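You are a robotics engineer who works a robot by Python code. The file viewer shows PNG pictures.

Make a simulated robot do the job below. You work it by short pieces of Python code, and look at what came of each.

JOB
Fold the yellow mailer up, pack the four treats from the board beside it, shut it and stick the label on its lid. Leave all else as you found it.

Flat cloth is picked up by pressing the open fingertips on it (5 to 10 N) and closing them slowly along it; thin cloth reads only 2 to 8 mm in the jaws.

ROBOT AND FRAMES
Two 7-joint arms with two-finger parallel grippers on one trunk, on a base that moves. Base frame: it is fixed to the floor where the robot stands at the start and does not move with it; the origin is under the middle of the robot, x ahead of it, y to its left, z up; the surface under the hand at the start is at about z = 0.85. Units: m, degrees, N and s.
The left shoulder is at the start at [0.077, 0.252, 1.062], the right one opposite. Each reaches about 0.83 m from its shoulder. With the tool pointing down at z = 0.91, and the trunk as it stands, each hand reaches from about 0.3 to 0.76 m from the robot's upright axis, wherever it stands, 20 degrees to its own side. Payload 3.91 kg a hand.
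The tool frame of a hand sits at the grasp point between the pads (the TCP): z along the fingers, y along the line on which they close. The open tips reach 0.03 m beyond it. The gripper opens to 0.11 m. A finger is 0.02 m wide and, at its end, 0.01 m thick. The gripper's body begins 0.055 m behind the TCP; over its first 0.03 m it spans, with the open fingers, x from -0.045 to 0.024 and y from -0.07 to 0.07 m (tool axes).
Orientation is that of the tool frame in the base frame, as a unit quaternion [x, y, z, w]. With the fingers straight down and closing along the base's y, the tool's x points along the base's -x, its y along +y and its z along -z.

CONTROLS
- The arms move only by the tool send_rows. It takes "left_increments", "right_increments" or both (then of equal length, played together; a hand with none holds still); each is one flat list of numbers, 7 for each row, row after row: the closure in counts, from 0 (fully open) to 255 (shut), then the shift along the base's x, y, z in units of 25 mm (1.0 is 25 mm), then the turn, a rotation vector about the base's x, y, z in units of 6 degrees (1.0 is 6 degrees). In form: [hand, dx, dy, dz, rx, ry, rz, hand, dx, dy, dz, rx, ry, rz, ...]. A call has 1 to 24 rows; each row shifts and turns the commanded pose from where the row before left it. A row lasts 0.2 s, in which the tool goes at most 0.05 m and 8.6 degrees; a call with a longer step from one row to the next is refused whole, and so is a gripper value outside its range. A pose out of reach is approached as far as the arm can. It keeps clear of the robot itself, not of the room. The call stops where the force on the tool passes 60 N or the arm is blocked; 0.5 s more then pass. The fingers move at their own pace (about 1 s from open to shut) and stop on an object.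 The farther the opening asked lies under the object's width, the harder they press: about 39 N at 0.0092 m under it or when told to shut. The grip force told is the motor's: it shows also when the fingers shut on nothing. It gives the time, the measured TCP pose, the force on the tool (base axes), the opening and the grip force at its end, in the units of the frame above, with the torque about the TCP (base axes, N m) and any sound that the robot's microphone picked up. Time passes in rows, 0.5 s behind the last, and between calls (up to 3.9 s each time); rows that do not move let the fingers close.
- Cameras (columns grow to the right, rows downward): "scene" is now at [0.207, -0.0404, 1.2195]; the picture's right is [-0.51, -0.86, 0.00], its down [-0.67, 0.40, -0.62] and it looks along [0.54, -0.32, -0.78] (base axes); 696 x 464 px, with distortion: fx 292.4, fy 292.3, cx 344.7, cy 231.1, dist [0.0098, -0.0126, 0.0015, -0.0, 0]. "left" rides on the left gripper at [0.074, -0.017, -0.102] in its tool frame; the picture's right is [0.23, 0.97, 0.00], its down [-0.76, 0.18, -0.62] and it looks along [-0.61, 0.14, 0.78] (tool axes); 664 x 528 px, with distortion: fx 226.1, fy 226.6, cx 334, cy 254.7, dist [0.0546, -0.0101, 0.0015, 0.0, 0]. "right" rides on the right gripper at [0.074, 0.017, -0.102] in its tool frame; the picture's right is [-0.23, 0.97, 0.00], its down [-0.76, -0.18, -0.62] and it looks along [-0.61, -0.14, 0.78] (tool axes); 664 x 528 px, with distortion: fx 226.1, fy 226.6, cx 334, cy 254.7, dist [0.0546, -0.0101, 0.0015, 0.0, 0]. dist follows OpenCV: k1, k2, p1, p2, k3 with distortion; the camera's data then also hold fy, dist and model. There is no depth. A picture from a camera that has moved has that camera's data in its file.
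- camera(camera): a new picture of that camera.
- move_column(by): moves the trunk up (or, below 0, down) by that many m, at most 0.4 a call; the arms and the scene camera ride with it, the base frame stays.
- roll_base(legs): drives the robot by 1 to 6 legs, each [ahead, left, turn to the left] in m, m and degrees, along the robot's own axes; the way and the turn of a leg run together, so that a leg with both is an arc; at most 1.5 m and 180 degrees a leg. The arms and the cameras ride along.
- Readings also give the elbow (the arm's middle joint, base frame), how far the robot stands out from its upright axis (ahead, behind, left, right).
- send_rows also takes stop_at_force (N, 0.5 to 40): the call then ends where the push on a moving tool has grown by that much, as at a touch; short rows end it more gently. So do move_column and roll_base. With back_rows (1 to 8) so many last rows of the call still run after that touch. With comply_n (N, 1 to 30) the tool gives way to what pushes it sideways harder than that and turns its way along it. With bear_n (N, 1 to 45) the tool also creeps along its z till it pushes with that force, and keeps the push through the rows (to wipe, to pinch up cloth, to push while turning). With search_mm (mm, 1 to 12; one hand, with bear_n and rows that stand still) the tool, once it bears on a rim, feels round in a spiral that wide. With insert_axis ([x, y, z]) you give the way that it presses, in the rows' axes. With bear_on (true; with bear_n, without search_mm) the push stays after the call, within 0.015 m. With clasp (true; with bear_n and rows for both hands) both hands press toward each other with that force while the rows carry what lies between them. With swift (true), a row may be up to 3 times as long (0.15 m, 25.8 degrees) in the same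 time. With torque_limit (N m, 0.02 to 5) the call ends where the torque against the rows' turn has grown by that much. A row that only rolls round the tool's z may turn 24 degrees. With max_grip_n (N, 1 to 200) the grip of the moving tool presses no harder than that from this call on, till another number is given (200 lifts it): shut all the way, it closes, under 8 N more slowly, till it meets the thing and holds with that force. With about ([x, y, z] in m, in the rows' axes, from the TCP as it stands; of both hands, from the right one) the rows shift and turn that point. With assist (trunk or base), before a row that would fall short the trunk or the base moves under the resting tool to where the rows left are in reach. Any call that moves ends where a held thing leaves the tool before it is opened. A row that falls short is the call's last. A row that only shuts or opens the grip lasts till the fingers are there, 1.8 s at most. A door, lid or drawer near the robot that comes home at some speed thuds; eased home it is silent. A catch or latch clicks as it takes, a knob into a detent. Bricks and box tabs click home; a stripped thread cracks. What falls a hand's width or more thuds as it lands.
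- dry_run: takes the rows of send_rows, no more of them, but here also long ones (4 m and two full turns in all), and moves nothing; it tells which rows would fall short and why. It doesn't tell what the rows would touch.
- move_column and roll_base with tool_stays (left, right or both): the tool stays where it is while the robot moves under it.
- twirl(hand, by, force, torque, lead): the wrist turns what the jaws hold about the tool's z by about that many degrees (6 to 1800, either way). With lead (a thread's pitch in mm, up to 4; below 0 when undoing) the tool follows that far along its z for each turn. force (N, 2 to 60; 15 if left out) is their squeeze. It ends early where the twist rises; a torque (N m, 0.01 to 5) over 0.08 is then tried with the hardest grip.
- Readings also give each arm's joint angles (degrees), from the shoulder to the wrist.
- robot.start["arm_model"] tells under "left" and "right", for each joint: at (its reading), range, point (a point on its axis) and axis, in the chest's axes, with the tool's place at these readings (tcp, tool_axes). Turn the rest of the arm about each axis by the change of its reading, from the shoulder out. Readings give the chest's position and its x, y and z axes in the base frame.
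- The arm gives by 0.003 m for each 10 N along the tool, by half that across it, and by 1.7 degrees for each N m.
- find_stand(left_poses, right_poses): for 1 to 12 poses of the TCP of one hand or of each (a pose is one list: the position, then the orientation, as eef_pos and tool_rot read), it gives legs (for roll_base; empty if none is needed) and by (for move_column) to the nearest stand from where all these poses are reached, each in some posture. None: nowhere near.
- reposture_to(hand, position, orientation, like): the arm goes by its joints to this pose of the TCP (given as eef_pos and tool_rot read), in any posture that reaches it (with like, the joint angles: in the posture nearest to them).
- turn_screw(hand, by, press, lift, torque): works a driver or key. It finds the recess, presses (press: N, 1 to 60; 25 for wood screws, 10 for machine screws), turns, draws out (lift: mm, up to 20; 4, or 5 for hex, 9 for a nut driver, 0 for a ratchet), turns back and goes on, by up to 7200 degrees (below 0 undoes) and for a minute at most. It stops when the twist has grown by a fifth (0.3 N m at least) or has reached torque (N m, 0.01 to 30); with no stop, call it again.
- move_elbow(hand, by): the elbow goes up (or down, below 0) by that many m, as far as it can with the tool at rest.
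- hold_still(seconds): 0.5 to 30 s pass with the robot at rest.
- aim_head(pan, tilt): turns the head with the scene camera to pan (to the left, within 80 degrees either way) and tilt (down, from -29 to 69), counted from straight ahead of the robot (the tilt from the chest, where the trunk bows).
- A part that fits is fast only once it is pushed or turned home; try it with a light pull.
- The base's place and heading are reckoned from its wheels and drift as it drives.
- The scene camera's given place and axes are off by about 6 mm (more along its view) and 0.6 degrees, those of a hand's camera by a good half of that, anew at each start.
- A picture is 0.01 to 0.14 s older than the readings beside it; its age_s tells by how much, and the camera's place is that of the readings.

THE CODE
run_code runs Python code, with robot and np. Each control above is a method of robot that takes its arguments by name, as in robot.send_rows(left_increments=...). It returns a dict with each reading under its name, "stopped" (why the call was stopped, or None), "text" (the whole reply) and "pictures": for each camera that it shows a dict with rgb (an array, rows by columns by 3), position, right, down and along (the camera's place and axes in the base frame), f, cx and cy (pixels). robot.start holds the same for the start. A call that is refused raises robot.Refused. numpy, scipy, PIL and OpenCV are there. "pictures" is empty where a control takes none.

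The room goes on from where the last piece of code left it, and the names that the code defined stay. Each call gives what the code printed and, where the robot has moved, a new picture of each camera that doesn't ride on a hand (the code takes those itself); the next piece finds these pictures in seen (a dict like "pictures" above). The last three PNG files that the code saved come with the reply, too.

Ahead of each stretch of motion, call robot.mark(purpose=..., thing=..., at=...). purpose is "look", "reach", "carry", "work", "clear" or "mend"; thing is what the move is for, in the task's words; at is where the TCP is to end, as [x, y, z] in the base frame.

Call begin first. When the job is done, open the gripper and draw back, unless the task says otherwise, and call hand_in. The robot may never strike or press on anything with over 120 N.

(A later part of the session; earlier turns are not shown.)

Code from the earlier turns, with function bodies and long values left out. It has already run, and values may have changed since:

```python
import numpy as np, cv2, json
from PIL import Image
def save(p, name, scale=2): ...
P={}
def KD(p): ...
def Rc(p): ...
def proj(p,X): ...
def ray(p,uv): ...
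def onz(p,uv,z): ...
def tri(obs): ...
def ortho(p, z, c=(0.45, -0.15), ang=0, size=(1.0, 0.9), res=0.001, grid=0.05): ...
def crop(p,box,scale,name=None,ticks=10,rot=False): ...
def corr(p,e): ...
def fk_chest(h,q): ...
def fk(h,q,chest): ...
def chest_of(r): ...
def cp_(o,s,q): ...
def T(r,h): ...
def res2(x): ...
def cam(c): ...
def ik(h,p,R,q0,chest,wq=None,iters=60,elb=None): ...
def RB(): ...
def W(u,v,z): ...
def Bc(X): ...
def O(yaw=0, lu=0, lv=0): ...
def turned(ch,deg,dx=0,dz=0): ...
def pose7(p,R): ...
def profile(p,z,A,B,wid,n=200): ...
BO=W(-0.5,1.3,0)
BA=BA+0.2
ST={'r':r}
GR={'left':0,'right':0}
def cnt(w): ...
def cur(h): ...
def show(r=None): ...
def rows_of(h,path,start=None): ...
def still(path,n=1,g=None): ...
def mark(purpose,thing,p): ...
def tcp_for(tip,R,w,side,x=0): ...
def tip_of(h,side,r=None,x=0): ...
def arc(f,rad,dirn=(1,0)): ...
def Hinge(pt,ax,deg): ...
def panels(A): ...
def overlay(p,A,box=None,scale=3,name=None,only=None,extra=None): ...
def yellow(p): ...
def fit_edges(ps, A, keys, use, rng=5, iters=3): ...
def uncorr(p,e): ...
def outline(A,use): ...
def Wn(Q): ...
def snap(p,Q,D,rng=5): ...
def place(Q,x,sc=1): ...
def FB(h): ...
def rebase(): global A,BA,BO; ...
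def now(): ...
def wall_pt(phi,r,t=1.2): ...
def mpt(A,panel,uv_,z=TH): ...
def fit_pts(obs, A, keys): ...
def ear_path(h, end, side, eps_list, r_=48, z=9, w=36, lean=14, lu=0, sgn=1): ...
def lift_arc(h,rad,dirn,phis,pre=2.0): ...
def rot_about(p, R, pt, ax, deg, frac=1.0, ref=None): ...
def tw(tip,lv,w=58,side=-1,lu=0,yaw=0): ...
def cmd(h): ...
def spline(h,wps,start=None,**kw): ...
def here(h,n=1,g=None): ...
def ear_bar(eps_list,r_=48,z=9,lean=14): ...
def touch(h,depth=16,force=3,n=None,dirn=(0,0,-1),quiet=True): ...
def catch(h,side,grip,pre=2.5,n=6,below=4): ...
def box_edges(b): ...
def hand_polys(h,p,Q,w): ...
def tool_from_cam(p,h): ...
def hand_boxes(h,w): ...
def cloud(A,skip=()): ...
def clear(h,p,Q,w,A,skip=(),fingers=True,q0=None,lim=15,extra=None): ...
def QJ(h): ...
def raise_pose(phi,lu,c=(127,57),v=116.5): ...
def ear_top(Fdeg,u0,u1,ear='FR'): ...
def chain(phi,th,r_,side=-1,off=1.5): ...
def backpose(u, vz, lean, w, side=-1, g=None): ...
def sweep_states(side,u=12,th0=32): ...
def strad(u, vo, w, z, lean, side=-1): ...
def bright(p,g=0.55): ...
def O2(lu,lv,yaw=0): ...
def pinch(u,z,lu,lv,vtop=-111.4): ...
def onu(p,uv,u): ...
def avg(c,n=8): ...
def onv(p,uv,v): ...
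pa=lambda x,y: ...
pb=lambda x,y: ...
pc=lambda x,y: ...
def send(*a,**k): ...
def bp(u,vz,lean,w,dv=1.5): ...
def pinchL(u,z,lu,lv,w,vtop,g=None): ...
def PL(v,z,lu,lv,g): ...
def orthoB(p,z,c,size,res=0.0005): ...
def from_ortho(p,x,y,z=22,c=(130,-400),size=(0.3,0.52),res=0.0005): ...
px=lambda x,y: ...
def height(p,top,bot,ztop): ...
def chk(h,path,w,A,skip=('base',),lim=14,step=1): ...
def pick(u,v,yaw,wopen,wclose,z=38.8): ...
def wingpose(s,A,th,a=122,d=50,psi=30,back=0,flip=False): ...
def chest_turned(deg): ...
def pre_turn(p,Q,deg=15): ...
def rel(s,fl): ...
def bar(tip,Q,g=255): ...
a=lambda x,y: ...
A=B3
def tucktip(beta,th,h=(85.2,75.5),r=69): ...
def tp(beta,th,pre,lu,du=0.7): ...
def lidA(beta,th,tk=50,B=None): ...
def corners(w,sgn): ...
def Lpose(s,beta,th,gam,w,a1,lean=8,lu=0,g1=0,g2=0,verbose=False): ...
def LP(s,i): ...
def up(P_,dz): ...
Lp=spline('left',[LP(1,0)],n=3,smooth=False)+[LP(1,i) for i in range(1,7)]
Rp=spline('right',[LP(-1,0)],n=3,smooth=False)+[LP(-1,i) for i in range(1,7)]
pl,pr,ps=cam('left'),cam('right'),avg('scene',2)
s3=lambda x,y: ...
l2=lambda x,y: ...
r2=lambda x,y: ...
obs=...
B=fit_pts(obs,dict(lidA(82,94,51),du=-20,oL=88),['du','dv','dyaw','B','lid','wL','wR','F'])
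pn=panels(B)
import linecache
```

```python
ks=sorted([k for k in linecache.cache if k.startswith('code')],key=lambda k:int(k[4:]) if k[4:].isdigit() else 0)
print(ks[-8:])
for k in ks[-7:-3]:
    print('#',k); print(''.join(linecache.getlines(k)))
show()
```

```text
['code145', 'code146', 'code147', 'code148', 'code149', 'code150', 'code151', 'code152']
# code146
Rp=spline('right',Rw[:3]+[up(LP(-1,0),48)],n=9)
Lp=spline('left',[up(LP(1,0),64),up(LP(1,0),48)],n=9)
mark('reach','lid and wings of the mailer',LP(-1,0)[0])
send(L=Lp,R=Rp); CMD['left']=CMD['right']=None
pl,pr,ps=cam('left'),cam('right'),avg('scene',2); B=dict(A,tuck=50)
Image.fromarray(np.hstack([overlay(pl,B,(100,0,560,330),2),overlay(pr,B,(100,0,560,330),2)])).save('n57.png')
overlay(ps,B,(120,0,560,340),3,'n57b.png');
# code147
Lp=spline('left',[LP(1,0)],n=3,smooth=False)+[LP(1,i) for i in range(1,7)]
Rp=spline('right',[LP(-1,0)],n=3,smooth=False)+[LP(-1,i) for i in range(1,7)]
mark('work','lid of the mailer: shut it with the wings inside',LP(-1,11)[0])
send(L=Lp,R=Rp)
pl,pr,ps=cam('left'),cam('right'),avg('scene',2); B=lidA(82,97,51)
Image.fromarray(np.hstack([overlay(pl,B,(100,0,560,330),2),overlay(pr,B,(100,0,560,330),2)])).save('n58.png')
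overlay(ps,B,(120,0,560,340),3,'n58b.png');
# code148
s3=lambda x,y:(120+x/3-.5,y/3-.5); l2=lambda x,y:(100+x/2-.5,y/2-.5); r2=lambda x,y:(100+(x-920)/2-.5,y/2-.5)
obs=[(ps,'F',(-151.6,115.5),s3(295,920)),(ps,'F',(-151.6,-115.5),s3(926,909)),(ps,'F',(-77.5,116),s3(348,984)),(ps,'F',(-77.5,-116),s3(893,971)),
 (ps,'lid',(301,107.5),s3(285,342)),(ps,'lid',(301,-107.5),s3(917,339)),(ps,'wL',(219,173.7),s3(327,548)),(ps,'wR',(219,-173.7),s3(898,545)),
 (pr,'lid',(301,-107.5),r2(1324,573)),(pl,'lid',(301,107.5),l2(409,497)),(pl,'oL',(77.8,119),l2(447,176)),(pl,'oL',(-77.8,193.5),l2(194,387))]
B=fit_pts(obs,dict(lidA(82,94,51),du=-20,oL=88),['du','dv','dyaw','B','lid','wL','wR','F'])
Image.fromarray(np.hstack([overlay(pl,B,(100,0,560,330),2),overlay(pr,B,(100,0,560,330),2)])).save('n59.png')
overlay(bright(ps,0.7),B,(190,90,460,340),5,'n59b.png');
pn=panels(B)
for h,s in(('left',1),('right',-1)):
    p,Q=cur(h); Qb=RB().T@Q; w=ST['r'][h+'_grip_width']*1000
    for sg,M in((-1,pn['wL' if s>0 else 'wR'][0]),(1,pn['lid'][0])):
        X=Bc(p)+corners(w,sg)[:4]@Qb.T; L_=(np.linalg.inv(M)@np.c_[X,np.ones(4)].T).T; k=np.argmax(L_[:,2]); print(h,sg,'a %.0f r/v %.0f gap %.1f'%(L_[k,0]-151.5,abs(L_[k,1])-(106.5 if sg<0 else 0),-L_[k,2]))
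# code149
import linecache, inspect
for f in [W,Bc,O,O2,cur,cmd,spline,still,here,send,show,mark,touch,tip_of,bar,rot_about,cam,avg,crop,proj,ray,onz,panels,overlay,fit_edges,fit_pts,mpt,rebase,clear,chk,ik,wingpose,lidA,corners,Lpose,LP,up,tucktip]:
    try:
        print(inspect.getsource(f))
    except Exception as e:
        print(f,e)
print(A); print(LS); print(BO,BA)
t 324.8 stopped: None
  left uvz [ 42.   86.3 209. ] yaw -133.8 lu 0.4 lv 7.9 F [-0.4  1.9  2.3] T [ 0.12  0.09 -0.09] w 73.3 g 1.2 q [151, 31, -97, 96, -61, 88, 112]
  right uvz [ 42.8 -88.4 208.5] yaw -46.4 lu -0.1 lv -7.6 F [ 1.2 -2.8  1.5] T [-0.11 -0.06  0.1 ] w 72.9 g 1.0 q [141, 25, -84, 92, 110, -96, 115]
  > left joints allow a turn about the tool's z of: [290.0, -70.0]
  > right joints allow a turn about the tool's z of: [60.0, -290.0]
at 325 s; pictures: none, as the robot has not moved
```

```python
ps,pl,pr=P['zscene'],P['zleft'],P['zright']
s3=lambda x,y:(120+x/3-.5,60+y/3-.5); h2=lambda x,y:(x/2-.5,y/2-.5)
obs=[(ps,'F',(-151.6,115.5),s3(295,740)),(ps,'F',(-151.6,-115.5),s3(926,729)),(ps,'F',(-77.5,116),s3(348,804)),(ps,'F',(-77.5,-116),s3(893,791)),
 (ps,'wL',(272,173.7),s3(327,368)),(ps,'wR',(272,-173.7),s3(898,365)),(ps,'lid',(151.5,106.5),s3(403,421)),(ps,'lid',(151.5,-106.5),s3(843,417)),
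 (pr,'lid',(301,-107.5),h2(606,573)),(pl,'lid',(301,107.5),h2(609,497)),(pl,'oL',(77.8,119),h2(645,173)),(pl,'oL',(-77.8,193.5),h2(394,387)),(pl,'lid',(151.5,107.5),h2(668,220))]
B=fit_pts(obs,dict(lidA(80,96,51),du=-18,oL=89),['du','dv','dyaw','B','lid','wL','wR','F'])
Image.fromarray(np.hstack([overlay(pl,B,(150,40,480,330),3),overlay(pr,B,(100,40,430,330),3)])).save('n63.png')
overlay(bright(ps,0.7),B,(190,90,460,340),5,'n64.png');
def contacts(B):
  pn=panels(B)
  for h,s in(('left',1),('right',-1)):
    p,Q=cur(h); Qb=RB().T@Q; w=ST['r'][h+'_grip_width']*1000
    for sg,M in((-1,pn['wL' if s>0 else 'wR'][0]),(1,pn['lid'][0])):
        X=Bc(p)+corners(w,sg)[:4]@Qb.T; L_=(np.linalg.inv(M)@np.c_[X,np.ones(4)].T).T; k=np.argmax(L_[:,2]); print(h,sg,'a %.0f r/v %.0f gap %.1f'%(L_[k,0]-151.5,abs(L_[k,1])-(106.5 if sg<0 else 0),-L_[k,2]))
contacts(B); print('beta',180-B['B']-B['lid'])
```

```text
{'du': -17.8, 'dv': 1.6, 'dyaw': -0.2, 'B': 85.5, 'lid': 15.0, 'wL': 105.2, 'wR': 96.9, 'F': 85.6} res [-1.1  0.  -0.1 -0.3  1.1 -0.5 -2.1  0.3  0.1  0.6 -0.1  0.7 -1.3 -0.3 -1.5 -0.9 -0.1  1.9 -0.4 -0.8 -0.5 -1.7 -1.3  1.1  1.8  3.3]
left -1 a 111 r/v 37 gap 1.7
left 1 a 107 r/v 49 gap 15.7
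right -1 a 110 r/v 35 gap 1.1
right 1 a 107 r/v 54 gap 17.0
beta 79.45017298641572
at 325 s; pictures: n63.png, n64.png
```

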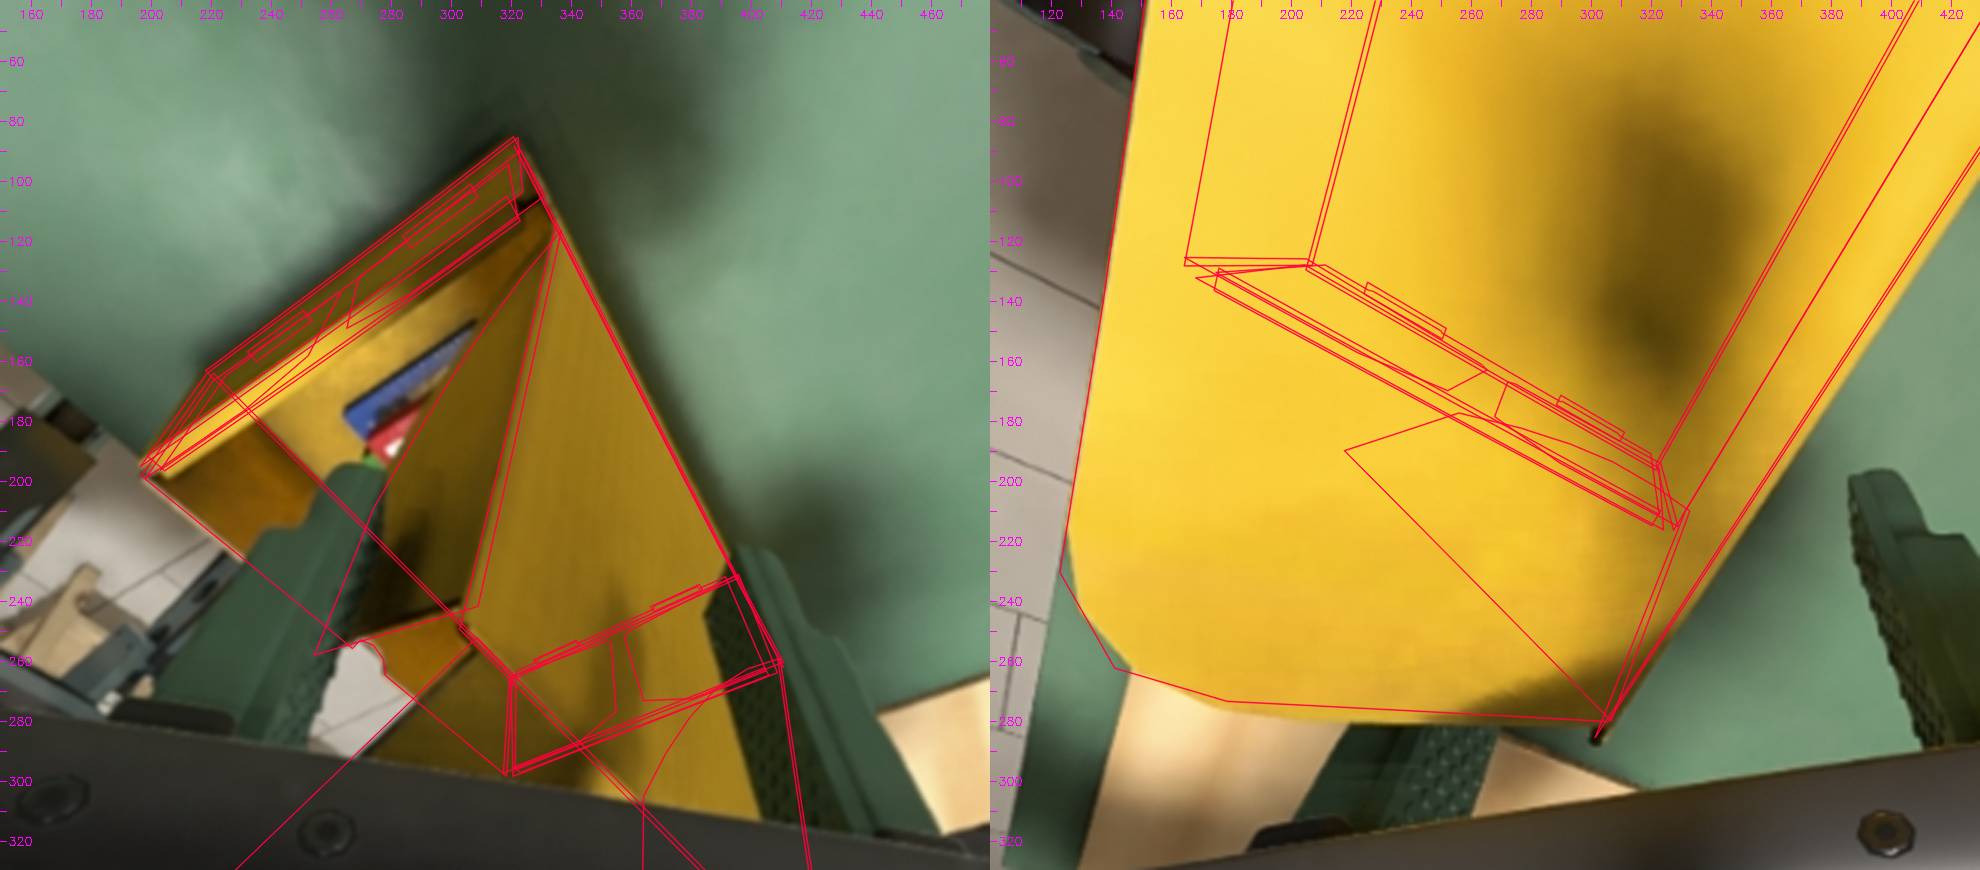

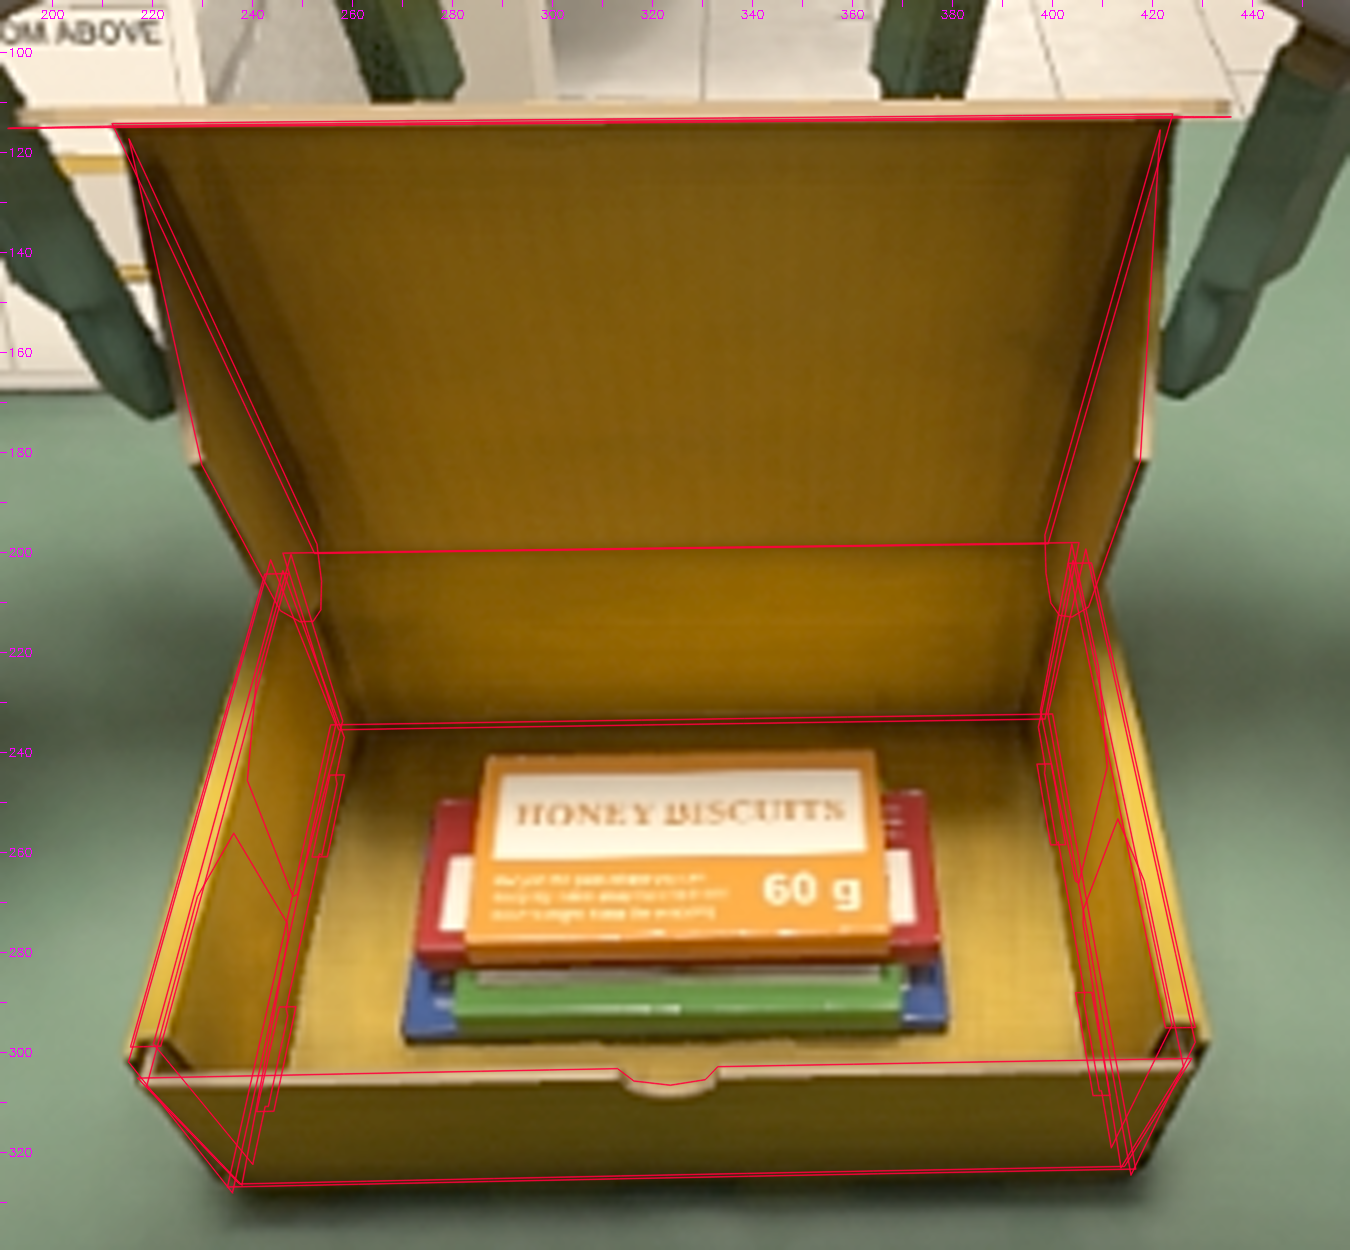

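```python
A=dict(A,du=-17.8,dv=1.0,dyaw=-0.2,F=85.6); rebase(); A=dict(A,B=85.5,lid=15,wL=101,wR=99,tuck=51)
print(BO,BA); show()
def lidc(X,beta,B):
    M=panels(dict(A,B=B,lid=180-B-beta))['lid'][0]; L_=(np.linalg.inv(M)@np.c_[np.atleast_2d(X),np.ones(len(np.atleast_2d(X)))].T).T
    return np.c_[L_[:,0]-151.5,L_[:,1],L_[:,2]]   # a, v, depth below the outer face
def lidp(a,v,d,beta,B):
    M=panels(dict(A,B=B,lid=180-B-beta))['lid'][0]; return (M@np.array([a+151.5,v,d,1]))[:3]
def arc(h,seq):
    s=1 if h=='left' else -1; p0,Q=cmd(h); Qb=RB().T@Q; c1=corners(73,-1)[:4]@Qb.T; c2=corners(73,1)@Qb.T
    k1=c1[np.argmin(s*c1[:,1])]; l0=lidc(Bc(p0)+k1,79.5,85.5)[0]; print(h,'start',np.round(l0,1)); out=[]
    for beta,Bw,da,dv in seq:
        p=lidp(l0[0]+da,l0[1]+s*dv,l0[2],beta,Bw)-k1; l2=lidc(p+c2,beta,Bw); k=np.argmax(l2[:,2]); ex=max(l2[k,2],0)
        p=lidp(l0[0]+da,l0[1]+s*dv,l0[2]-ex,beta,Bw)-k1
        print(beta,np.round(p),'r1 %.0f gap2 %.0f a2 %.0f v2 %.0f tipz %.0f'%(l0[2]-ex,-l2[k,2]+ex,l2[k,0],l2[k,1],(p+k1)[2])); out.append((W(*p),Q,GR[h]))
    return out
seq=[(75,85.5,-0.5,0),(67,86,-1,0),(58,86.5,-1.5,0),(49,87,-1.5,0.5),(41,87,-1,1.5),(35,87,0,3),(33,87,0,4)]
Lp=arc('left',seq); Rp=arc('right',seq)
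send(L=Lp,R=Rp,dry=True)
for h,pa in(('left',Lp),('right',Rp)):
    q=QJ(h)
    for (b,Bw,_,_),x in zip(seq,pa):
        c,q=clear(h,x[0],x[1],73,dict(A,B=Bw,lid=180-Bw-b),skip=('base',),q0=q,lim=12); print(h,b,c[:4])
```

```text
[ 0.44991055 -0.1474454   0.85      ] -20.21584258966185
t 324.8 stopped: None
  left uvz [ 59.5  85.5 209. ] yaw -133.6 lu 0.3 lv 7.9 F [-0.4  1.9  2.3] T [ 0.12  0.09 -0.09] w 73.3 g 1.2 q [151, 31, -97, 96, -61, 88, 112]
  right uvz [ 60.9 -89.2 208.5] yaw -46.2 lu -0.1 lv -7.6 F [ 1.3 -2.8  1.5] T [-0.11 -0.06  0.1 ] w 72.9 g 1.0 q [141, 25, -84, 92, 110, -96, 115]
  > left joints allow a turn about the tool's z of: [290.0, -70.0]
  > right joints allow a turn about the tool's z of: [60.0, -290.0]
left start [106.4 100.4  37.5]
75 [ 53.  86. 200.] r1 38 gap2 15 a2 99 v2 50 tipz 169
67 [ 40.  86. 190.] r1 38 gap2 14 a2 91 v2 50 tipz 159
58 [ 27.  86. 177.] r1 38 gap2 11 a2 83 v2 50 tipz 146
49 [ 17.  86. 163.] r1 38 gap2 7 a2 76 v2 51 tipz 131
41 [ 10.  87. 149.] r1 38 gap2 2 a2 70 v2 52 tipz 118
35 [  6.  89. 140.] r1 36 gap2 0 a2 67 v2 53 tipz 108
33 [  6.  90. 137.] r1 35 gap2 0 a2 66 v2 54 tipz 106
right start [ 106.3 -102.3   36.8]
75 [ 53. -87. 200.] r1 37 gap2 16 a2 99 v2 -52 tipz 169
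67 [ 40. -87. 190.] r1 37 gap2 14 a2 91 v2 -52 tipz 159
58 [ 28. -87. 177.] r1 37 gap2 11 a2 83 v2 -52 tipz 146
49 [ 17. -88. 163.] r1 37 gap2 7 a2 76 v2 -52 tipz 132
41 [ 10. -89. 149.] r1 37 gap2 3 a2 70 v2 -53 tipz 118
35 [  6. -90. 140.] r1 36 gap2 0 a2 67 v2 -55 tipz 109
33 [  6. -91. 137.] r1 34 gap2 0 a2 66 v2 -56 tipz 106
dry 7 rows: every row is in reach
left 75 [(-0.3, 'tip-1', 'wL'), (1.6, 'fin-1', 'wL'), (4.8, 'fin-1', 'tuck'), (7.0, 'car-1', 'tuck')]
left 67 [(-0.3, 'tip-1', 'wL'), (1.3, 'fin-1', 'wL'), (4.2, 'fin-1', 'tuck'), (10.2, 'car-1', 'tuck')]
left 58 [(-0.3, 'tip-1', 'wL'), (0.6, 'fin-1', 'wL'), (3.8, 'fin-1', 'tuck'), (5.3, 'fin-1', 'lid')]
left 49 [(0.2, 'fin-1', 'wL'), (0.5, 'fin-1', 'lid'), (0.5, 'tip-1', 'wL'), (4.2, 'fin-1', 'tuck')]
left 41 [(0.3, 'fin-1', 'lid'), (0.5, 'fin-1', 'wL'), (0.6, 'tip-1', 'wL'), (2.2, 'tip1', 'lid')]
left 35 [(0.2, 'tip1', 'lid'), (1.0, 'fin-1', 'lid'), (1.3, 'fin-1', 'wL'), (1.7, 'tip-1', 'wL')]
left 33 [(0.1, 'tip1', 'lid'), (1.6, 'fin-1', 'lid'), (1.6, 'fin-1', 'wL'), (2.1, 'tip-1', 'wL')]
right 75 [(-0.2, 'tip-1', 'wR'), (2.2, 'fin-1', 'wR'), (6.4, 'fin-1', 'tuck'), (8.3, 'car-1', 'tuck')]
right 67 [(-0.4, 'tip-1', 'wR'), (1.7, 'fin-1', 'wR'), (5.9, 'fin-1', 'tuck'), (11.3, 'car-1', 'tuck')]
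right 58 [(-0.5, 'tip-1', 'wR'), (1.7, 'fin-1', 'wR'), (5.6, 'fin-1', 'tuck'), (6.0, 'fin-1', 'lid')]
right 49 [(0.0, 'tip-1', 'wR'), (1.3, 'fin-1', 'wR'), (2.0, 'fin-1', 'lid'), (6.0, 'fin-1', 'tuck')]
right 41 [(1.1, 'tip-1', 'wR'), (2.0, 'fin-1', 'wR'), (2.1, 'tip1', 'lid'), (2.1, 'fin-1', 'lid')]
right 35 [(-0.1, 'tip1', 'lid'), (2.5, 'tip-1', 'wR'), (2.7, 'fin-1', 'wR'), (2.8, 'fin-1', 'lid')]
right 33 [(0.5, 'tip1', 'lid'), (3.3, 'tip-1', 'wR'), (3.4, 'fin-1', 'lid'), (3.4, 'fin-1', 'wR')]
at 325 s; pictures: scene
```

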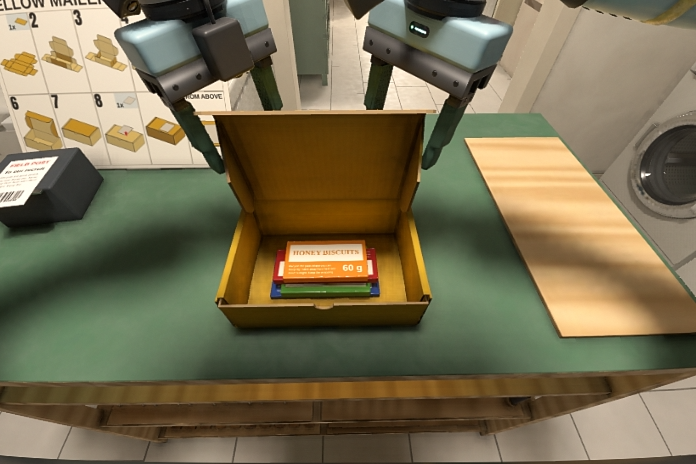

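```python
mark('work','lid of the mailer: shut it with the wings inside',Rp[-1][0])
send(L=Lp,R=Rp)
pl,pr,ps=cam('left'),cam('right'),avg('scene',2); B=dict(A,B=87,lid=60,wL=95,wR=95,tuck=51)
Image.fromarray(np.hstack([overlay(pl,B,(100,0,560,330),2),overlay(pr,B,(100,0,560,330),2)])).save('n65.png')
overlay(ps,B,(160,100,490,360),4,'n66.png');
```

```text
t 326.6 stopped: None
  left uvz [  2.8  90.7 140.3] yaw -133.7 lu -0.0 lv 8.5 F [-0.   0.1  5.5] T [-0.22 -0.09 -0.08] w 73.7 g 2.0 q [148, 37, -100, 115, -67, 78, 122]
  right uvz [  6.4 -92.7 139.3] yaw -46.2 lu -0.2 lv -8.3 F [-0.4 -0.7  2.4] T [ 0.06 -0.08  0.02] w 73.3 g 1.5 q [137, 31, -87, 110, 107, -87, 125]
  > left joints allow a turn about the tool's z of: [300.0, -60.0]
  > right joints allow a turn about the tool's z of: [50.0, -300.0]
at 327 s; pictures: scene, n65.png, n66.png
```

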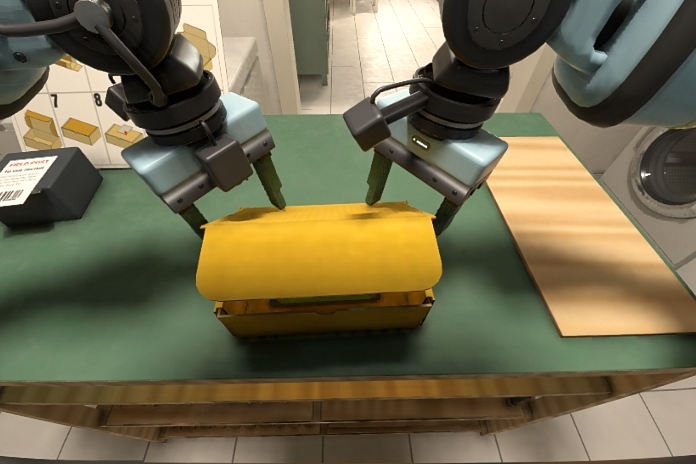

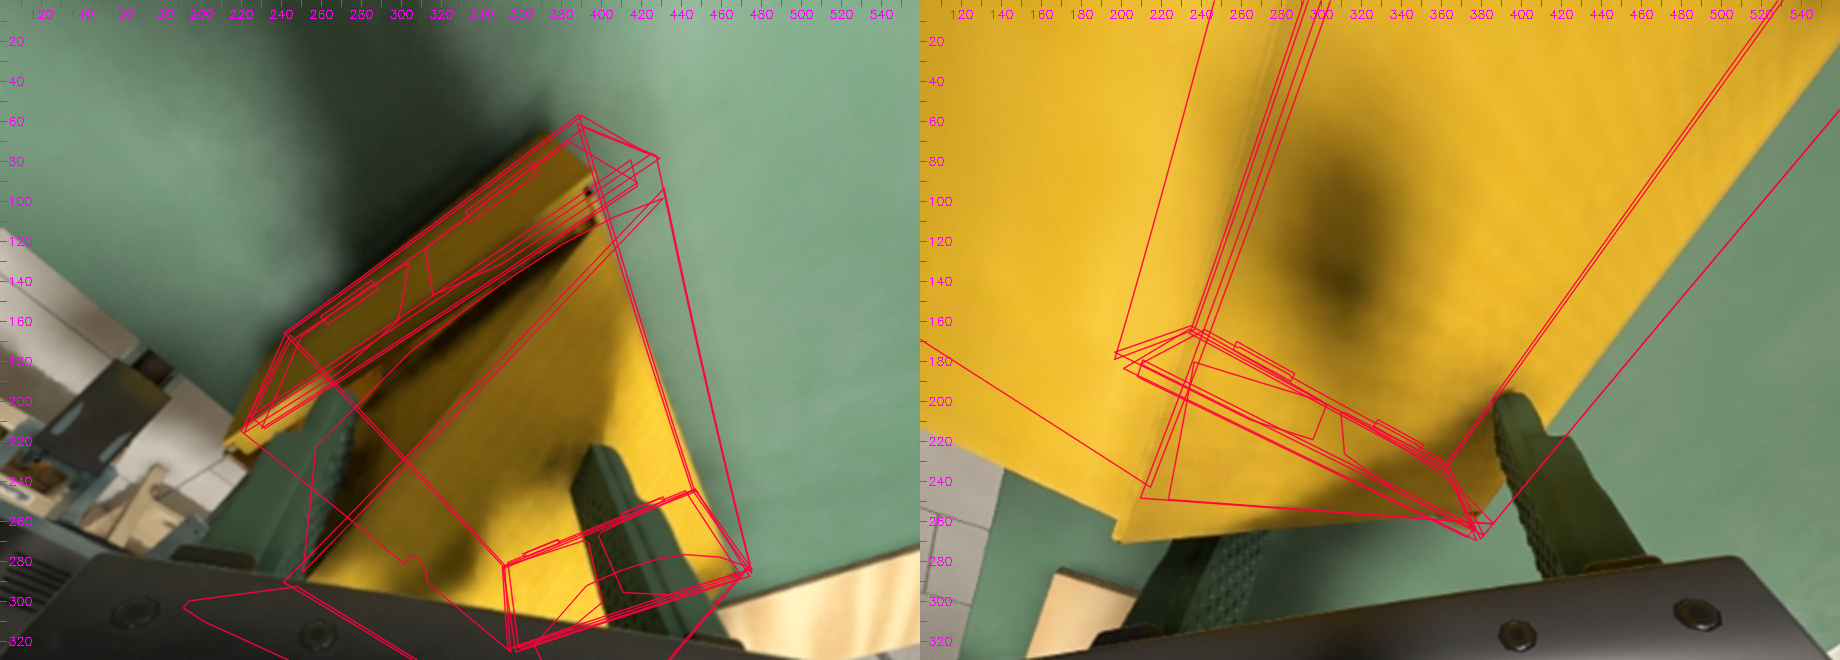

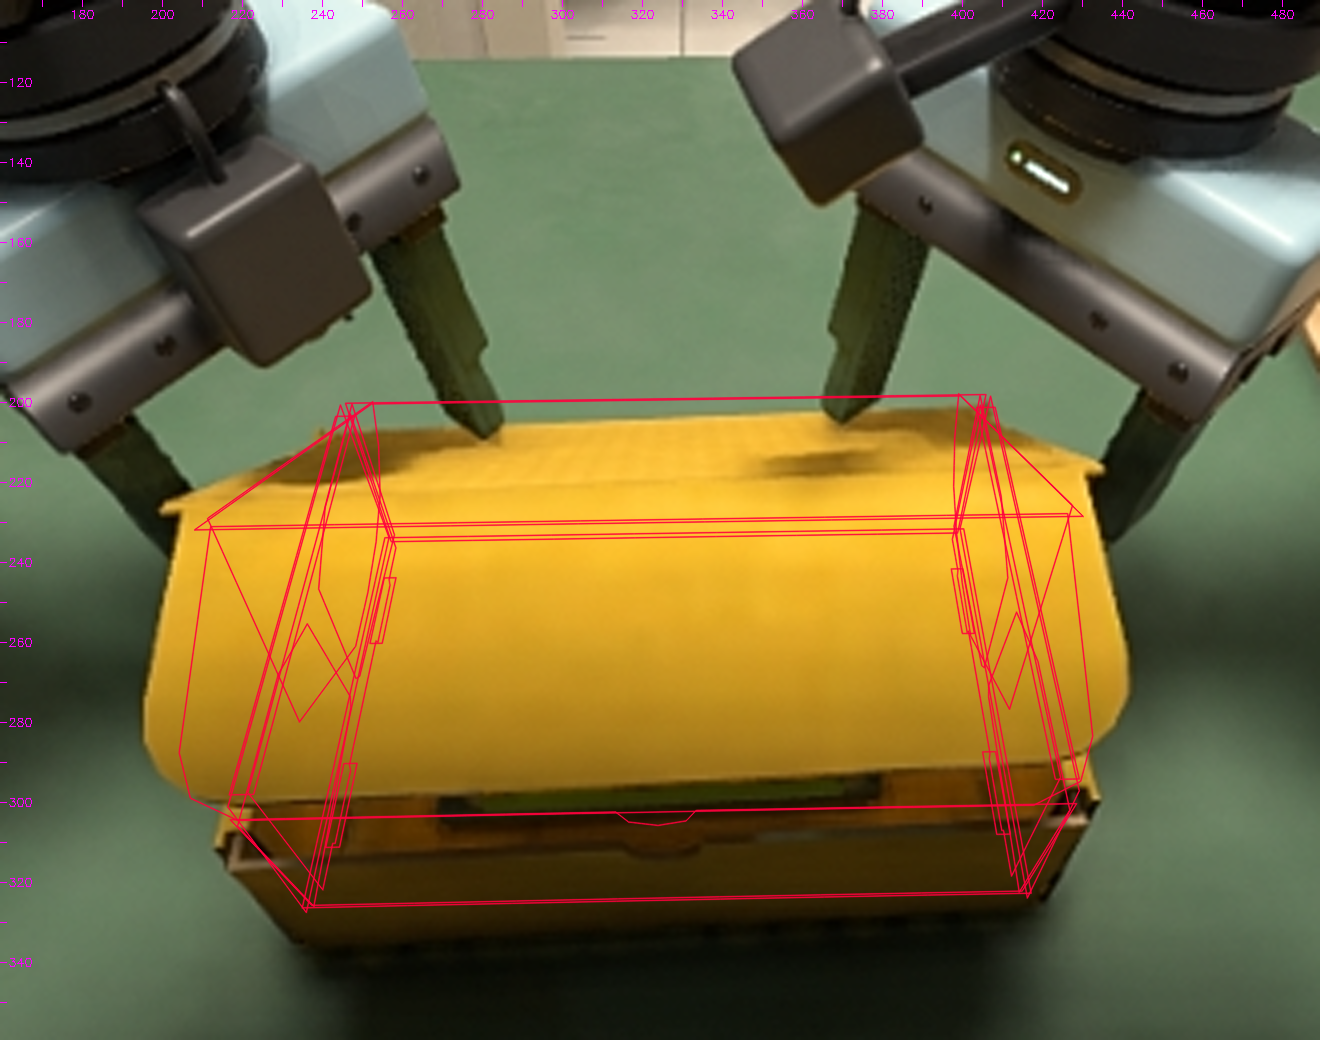

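```python
s4=lambda x,y:(160+x/4-.5,100+y/4-.5); l2=lambda x,y:(100+x/2-.5,y/2-.5); r2=lambda x,y:(100+(x-920)/2-.5,y/2-.5)
obs=[(ps,'F',(-151.6,115.5),s4(231,868)),(ps,'F',(-151.6,-115.5),s4(1087,820)),(ps,'F',(-77.5,116),s4(300,940)),(ps,'F',(-77.5,-116),s4(1040,903)),
 (ps,'lid',(301,108),s4(162,508)),(ps,'lid',(301,-108),s4(1103,468)),
 (pr,'lid',(301,-107.5),r2(1114,540)),(pl,'oL',(77.8,119),l2(540,132)),(pl,'oL',(-77.8,193.5),l2(224,442)),(pl,'lid',(151.5,107.5),l2(597,222)),(ps,'tuck',(370,0),s4(650,782))]
B=fit_pts(obs,dict(A,B=87,lid=54,wL=92,wR=92,tuck=51,du=-10,oL=89),['du','dv','dyaw','B','lid','F','tuck'])
Image.fromarray(np.hstack([overlay(bright(pl,0.7),B,(150,40,480,330),3),overlay(pr,B,(130,40,460,330),3)])).save('n67.png')
overlay(bright(ps,0.8),B,(180,180,460,350),5,'n68.png');
crop(bright(pl,0.6),(180,40,480,330),4,'n69.png')
contacts(B); print('beta',180-B['B']-B['lid'])
```

```text
{'du': -8.9, 'dv': 0.3, 'dyaw': 2.4, 'B': 91.0, 'lid': 49.8, 'F': 86.4, 'tuck': 45.0} res [-0.5  0.1  0.9 -0.5  2.3  2.7 -1.1  0.7 -0.1  2.4  1.4  1.5 -1.6  3.2  1.9 -1.9 -1.9  0.4  0.9 -3.4 -0.4  0.1]
left -1 a 92 r/v 33 gap -0.7
left 1 a 57 r/v 53 gap 3.9
right -1 a 95 r/v 37 gap 0.4
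right 1 a 58 r/v 59 gap 2.4
beta 39.29520689393845
at 327 s; pictures: n67.png, n68.png, n69.png
```

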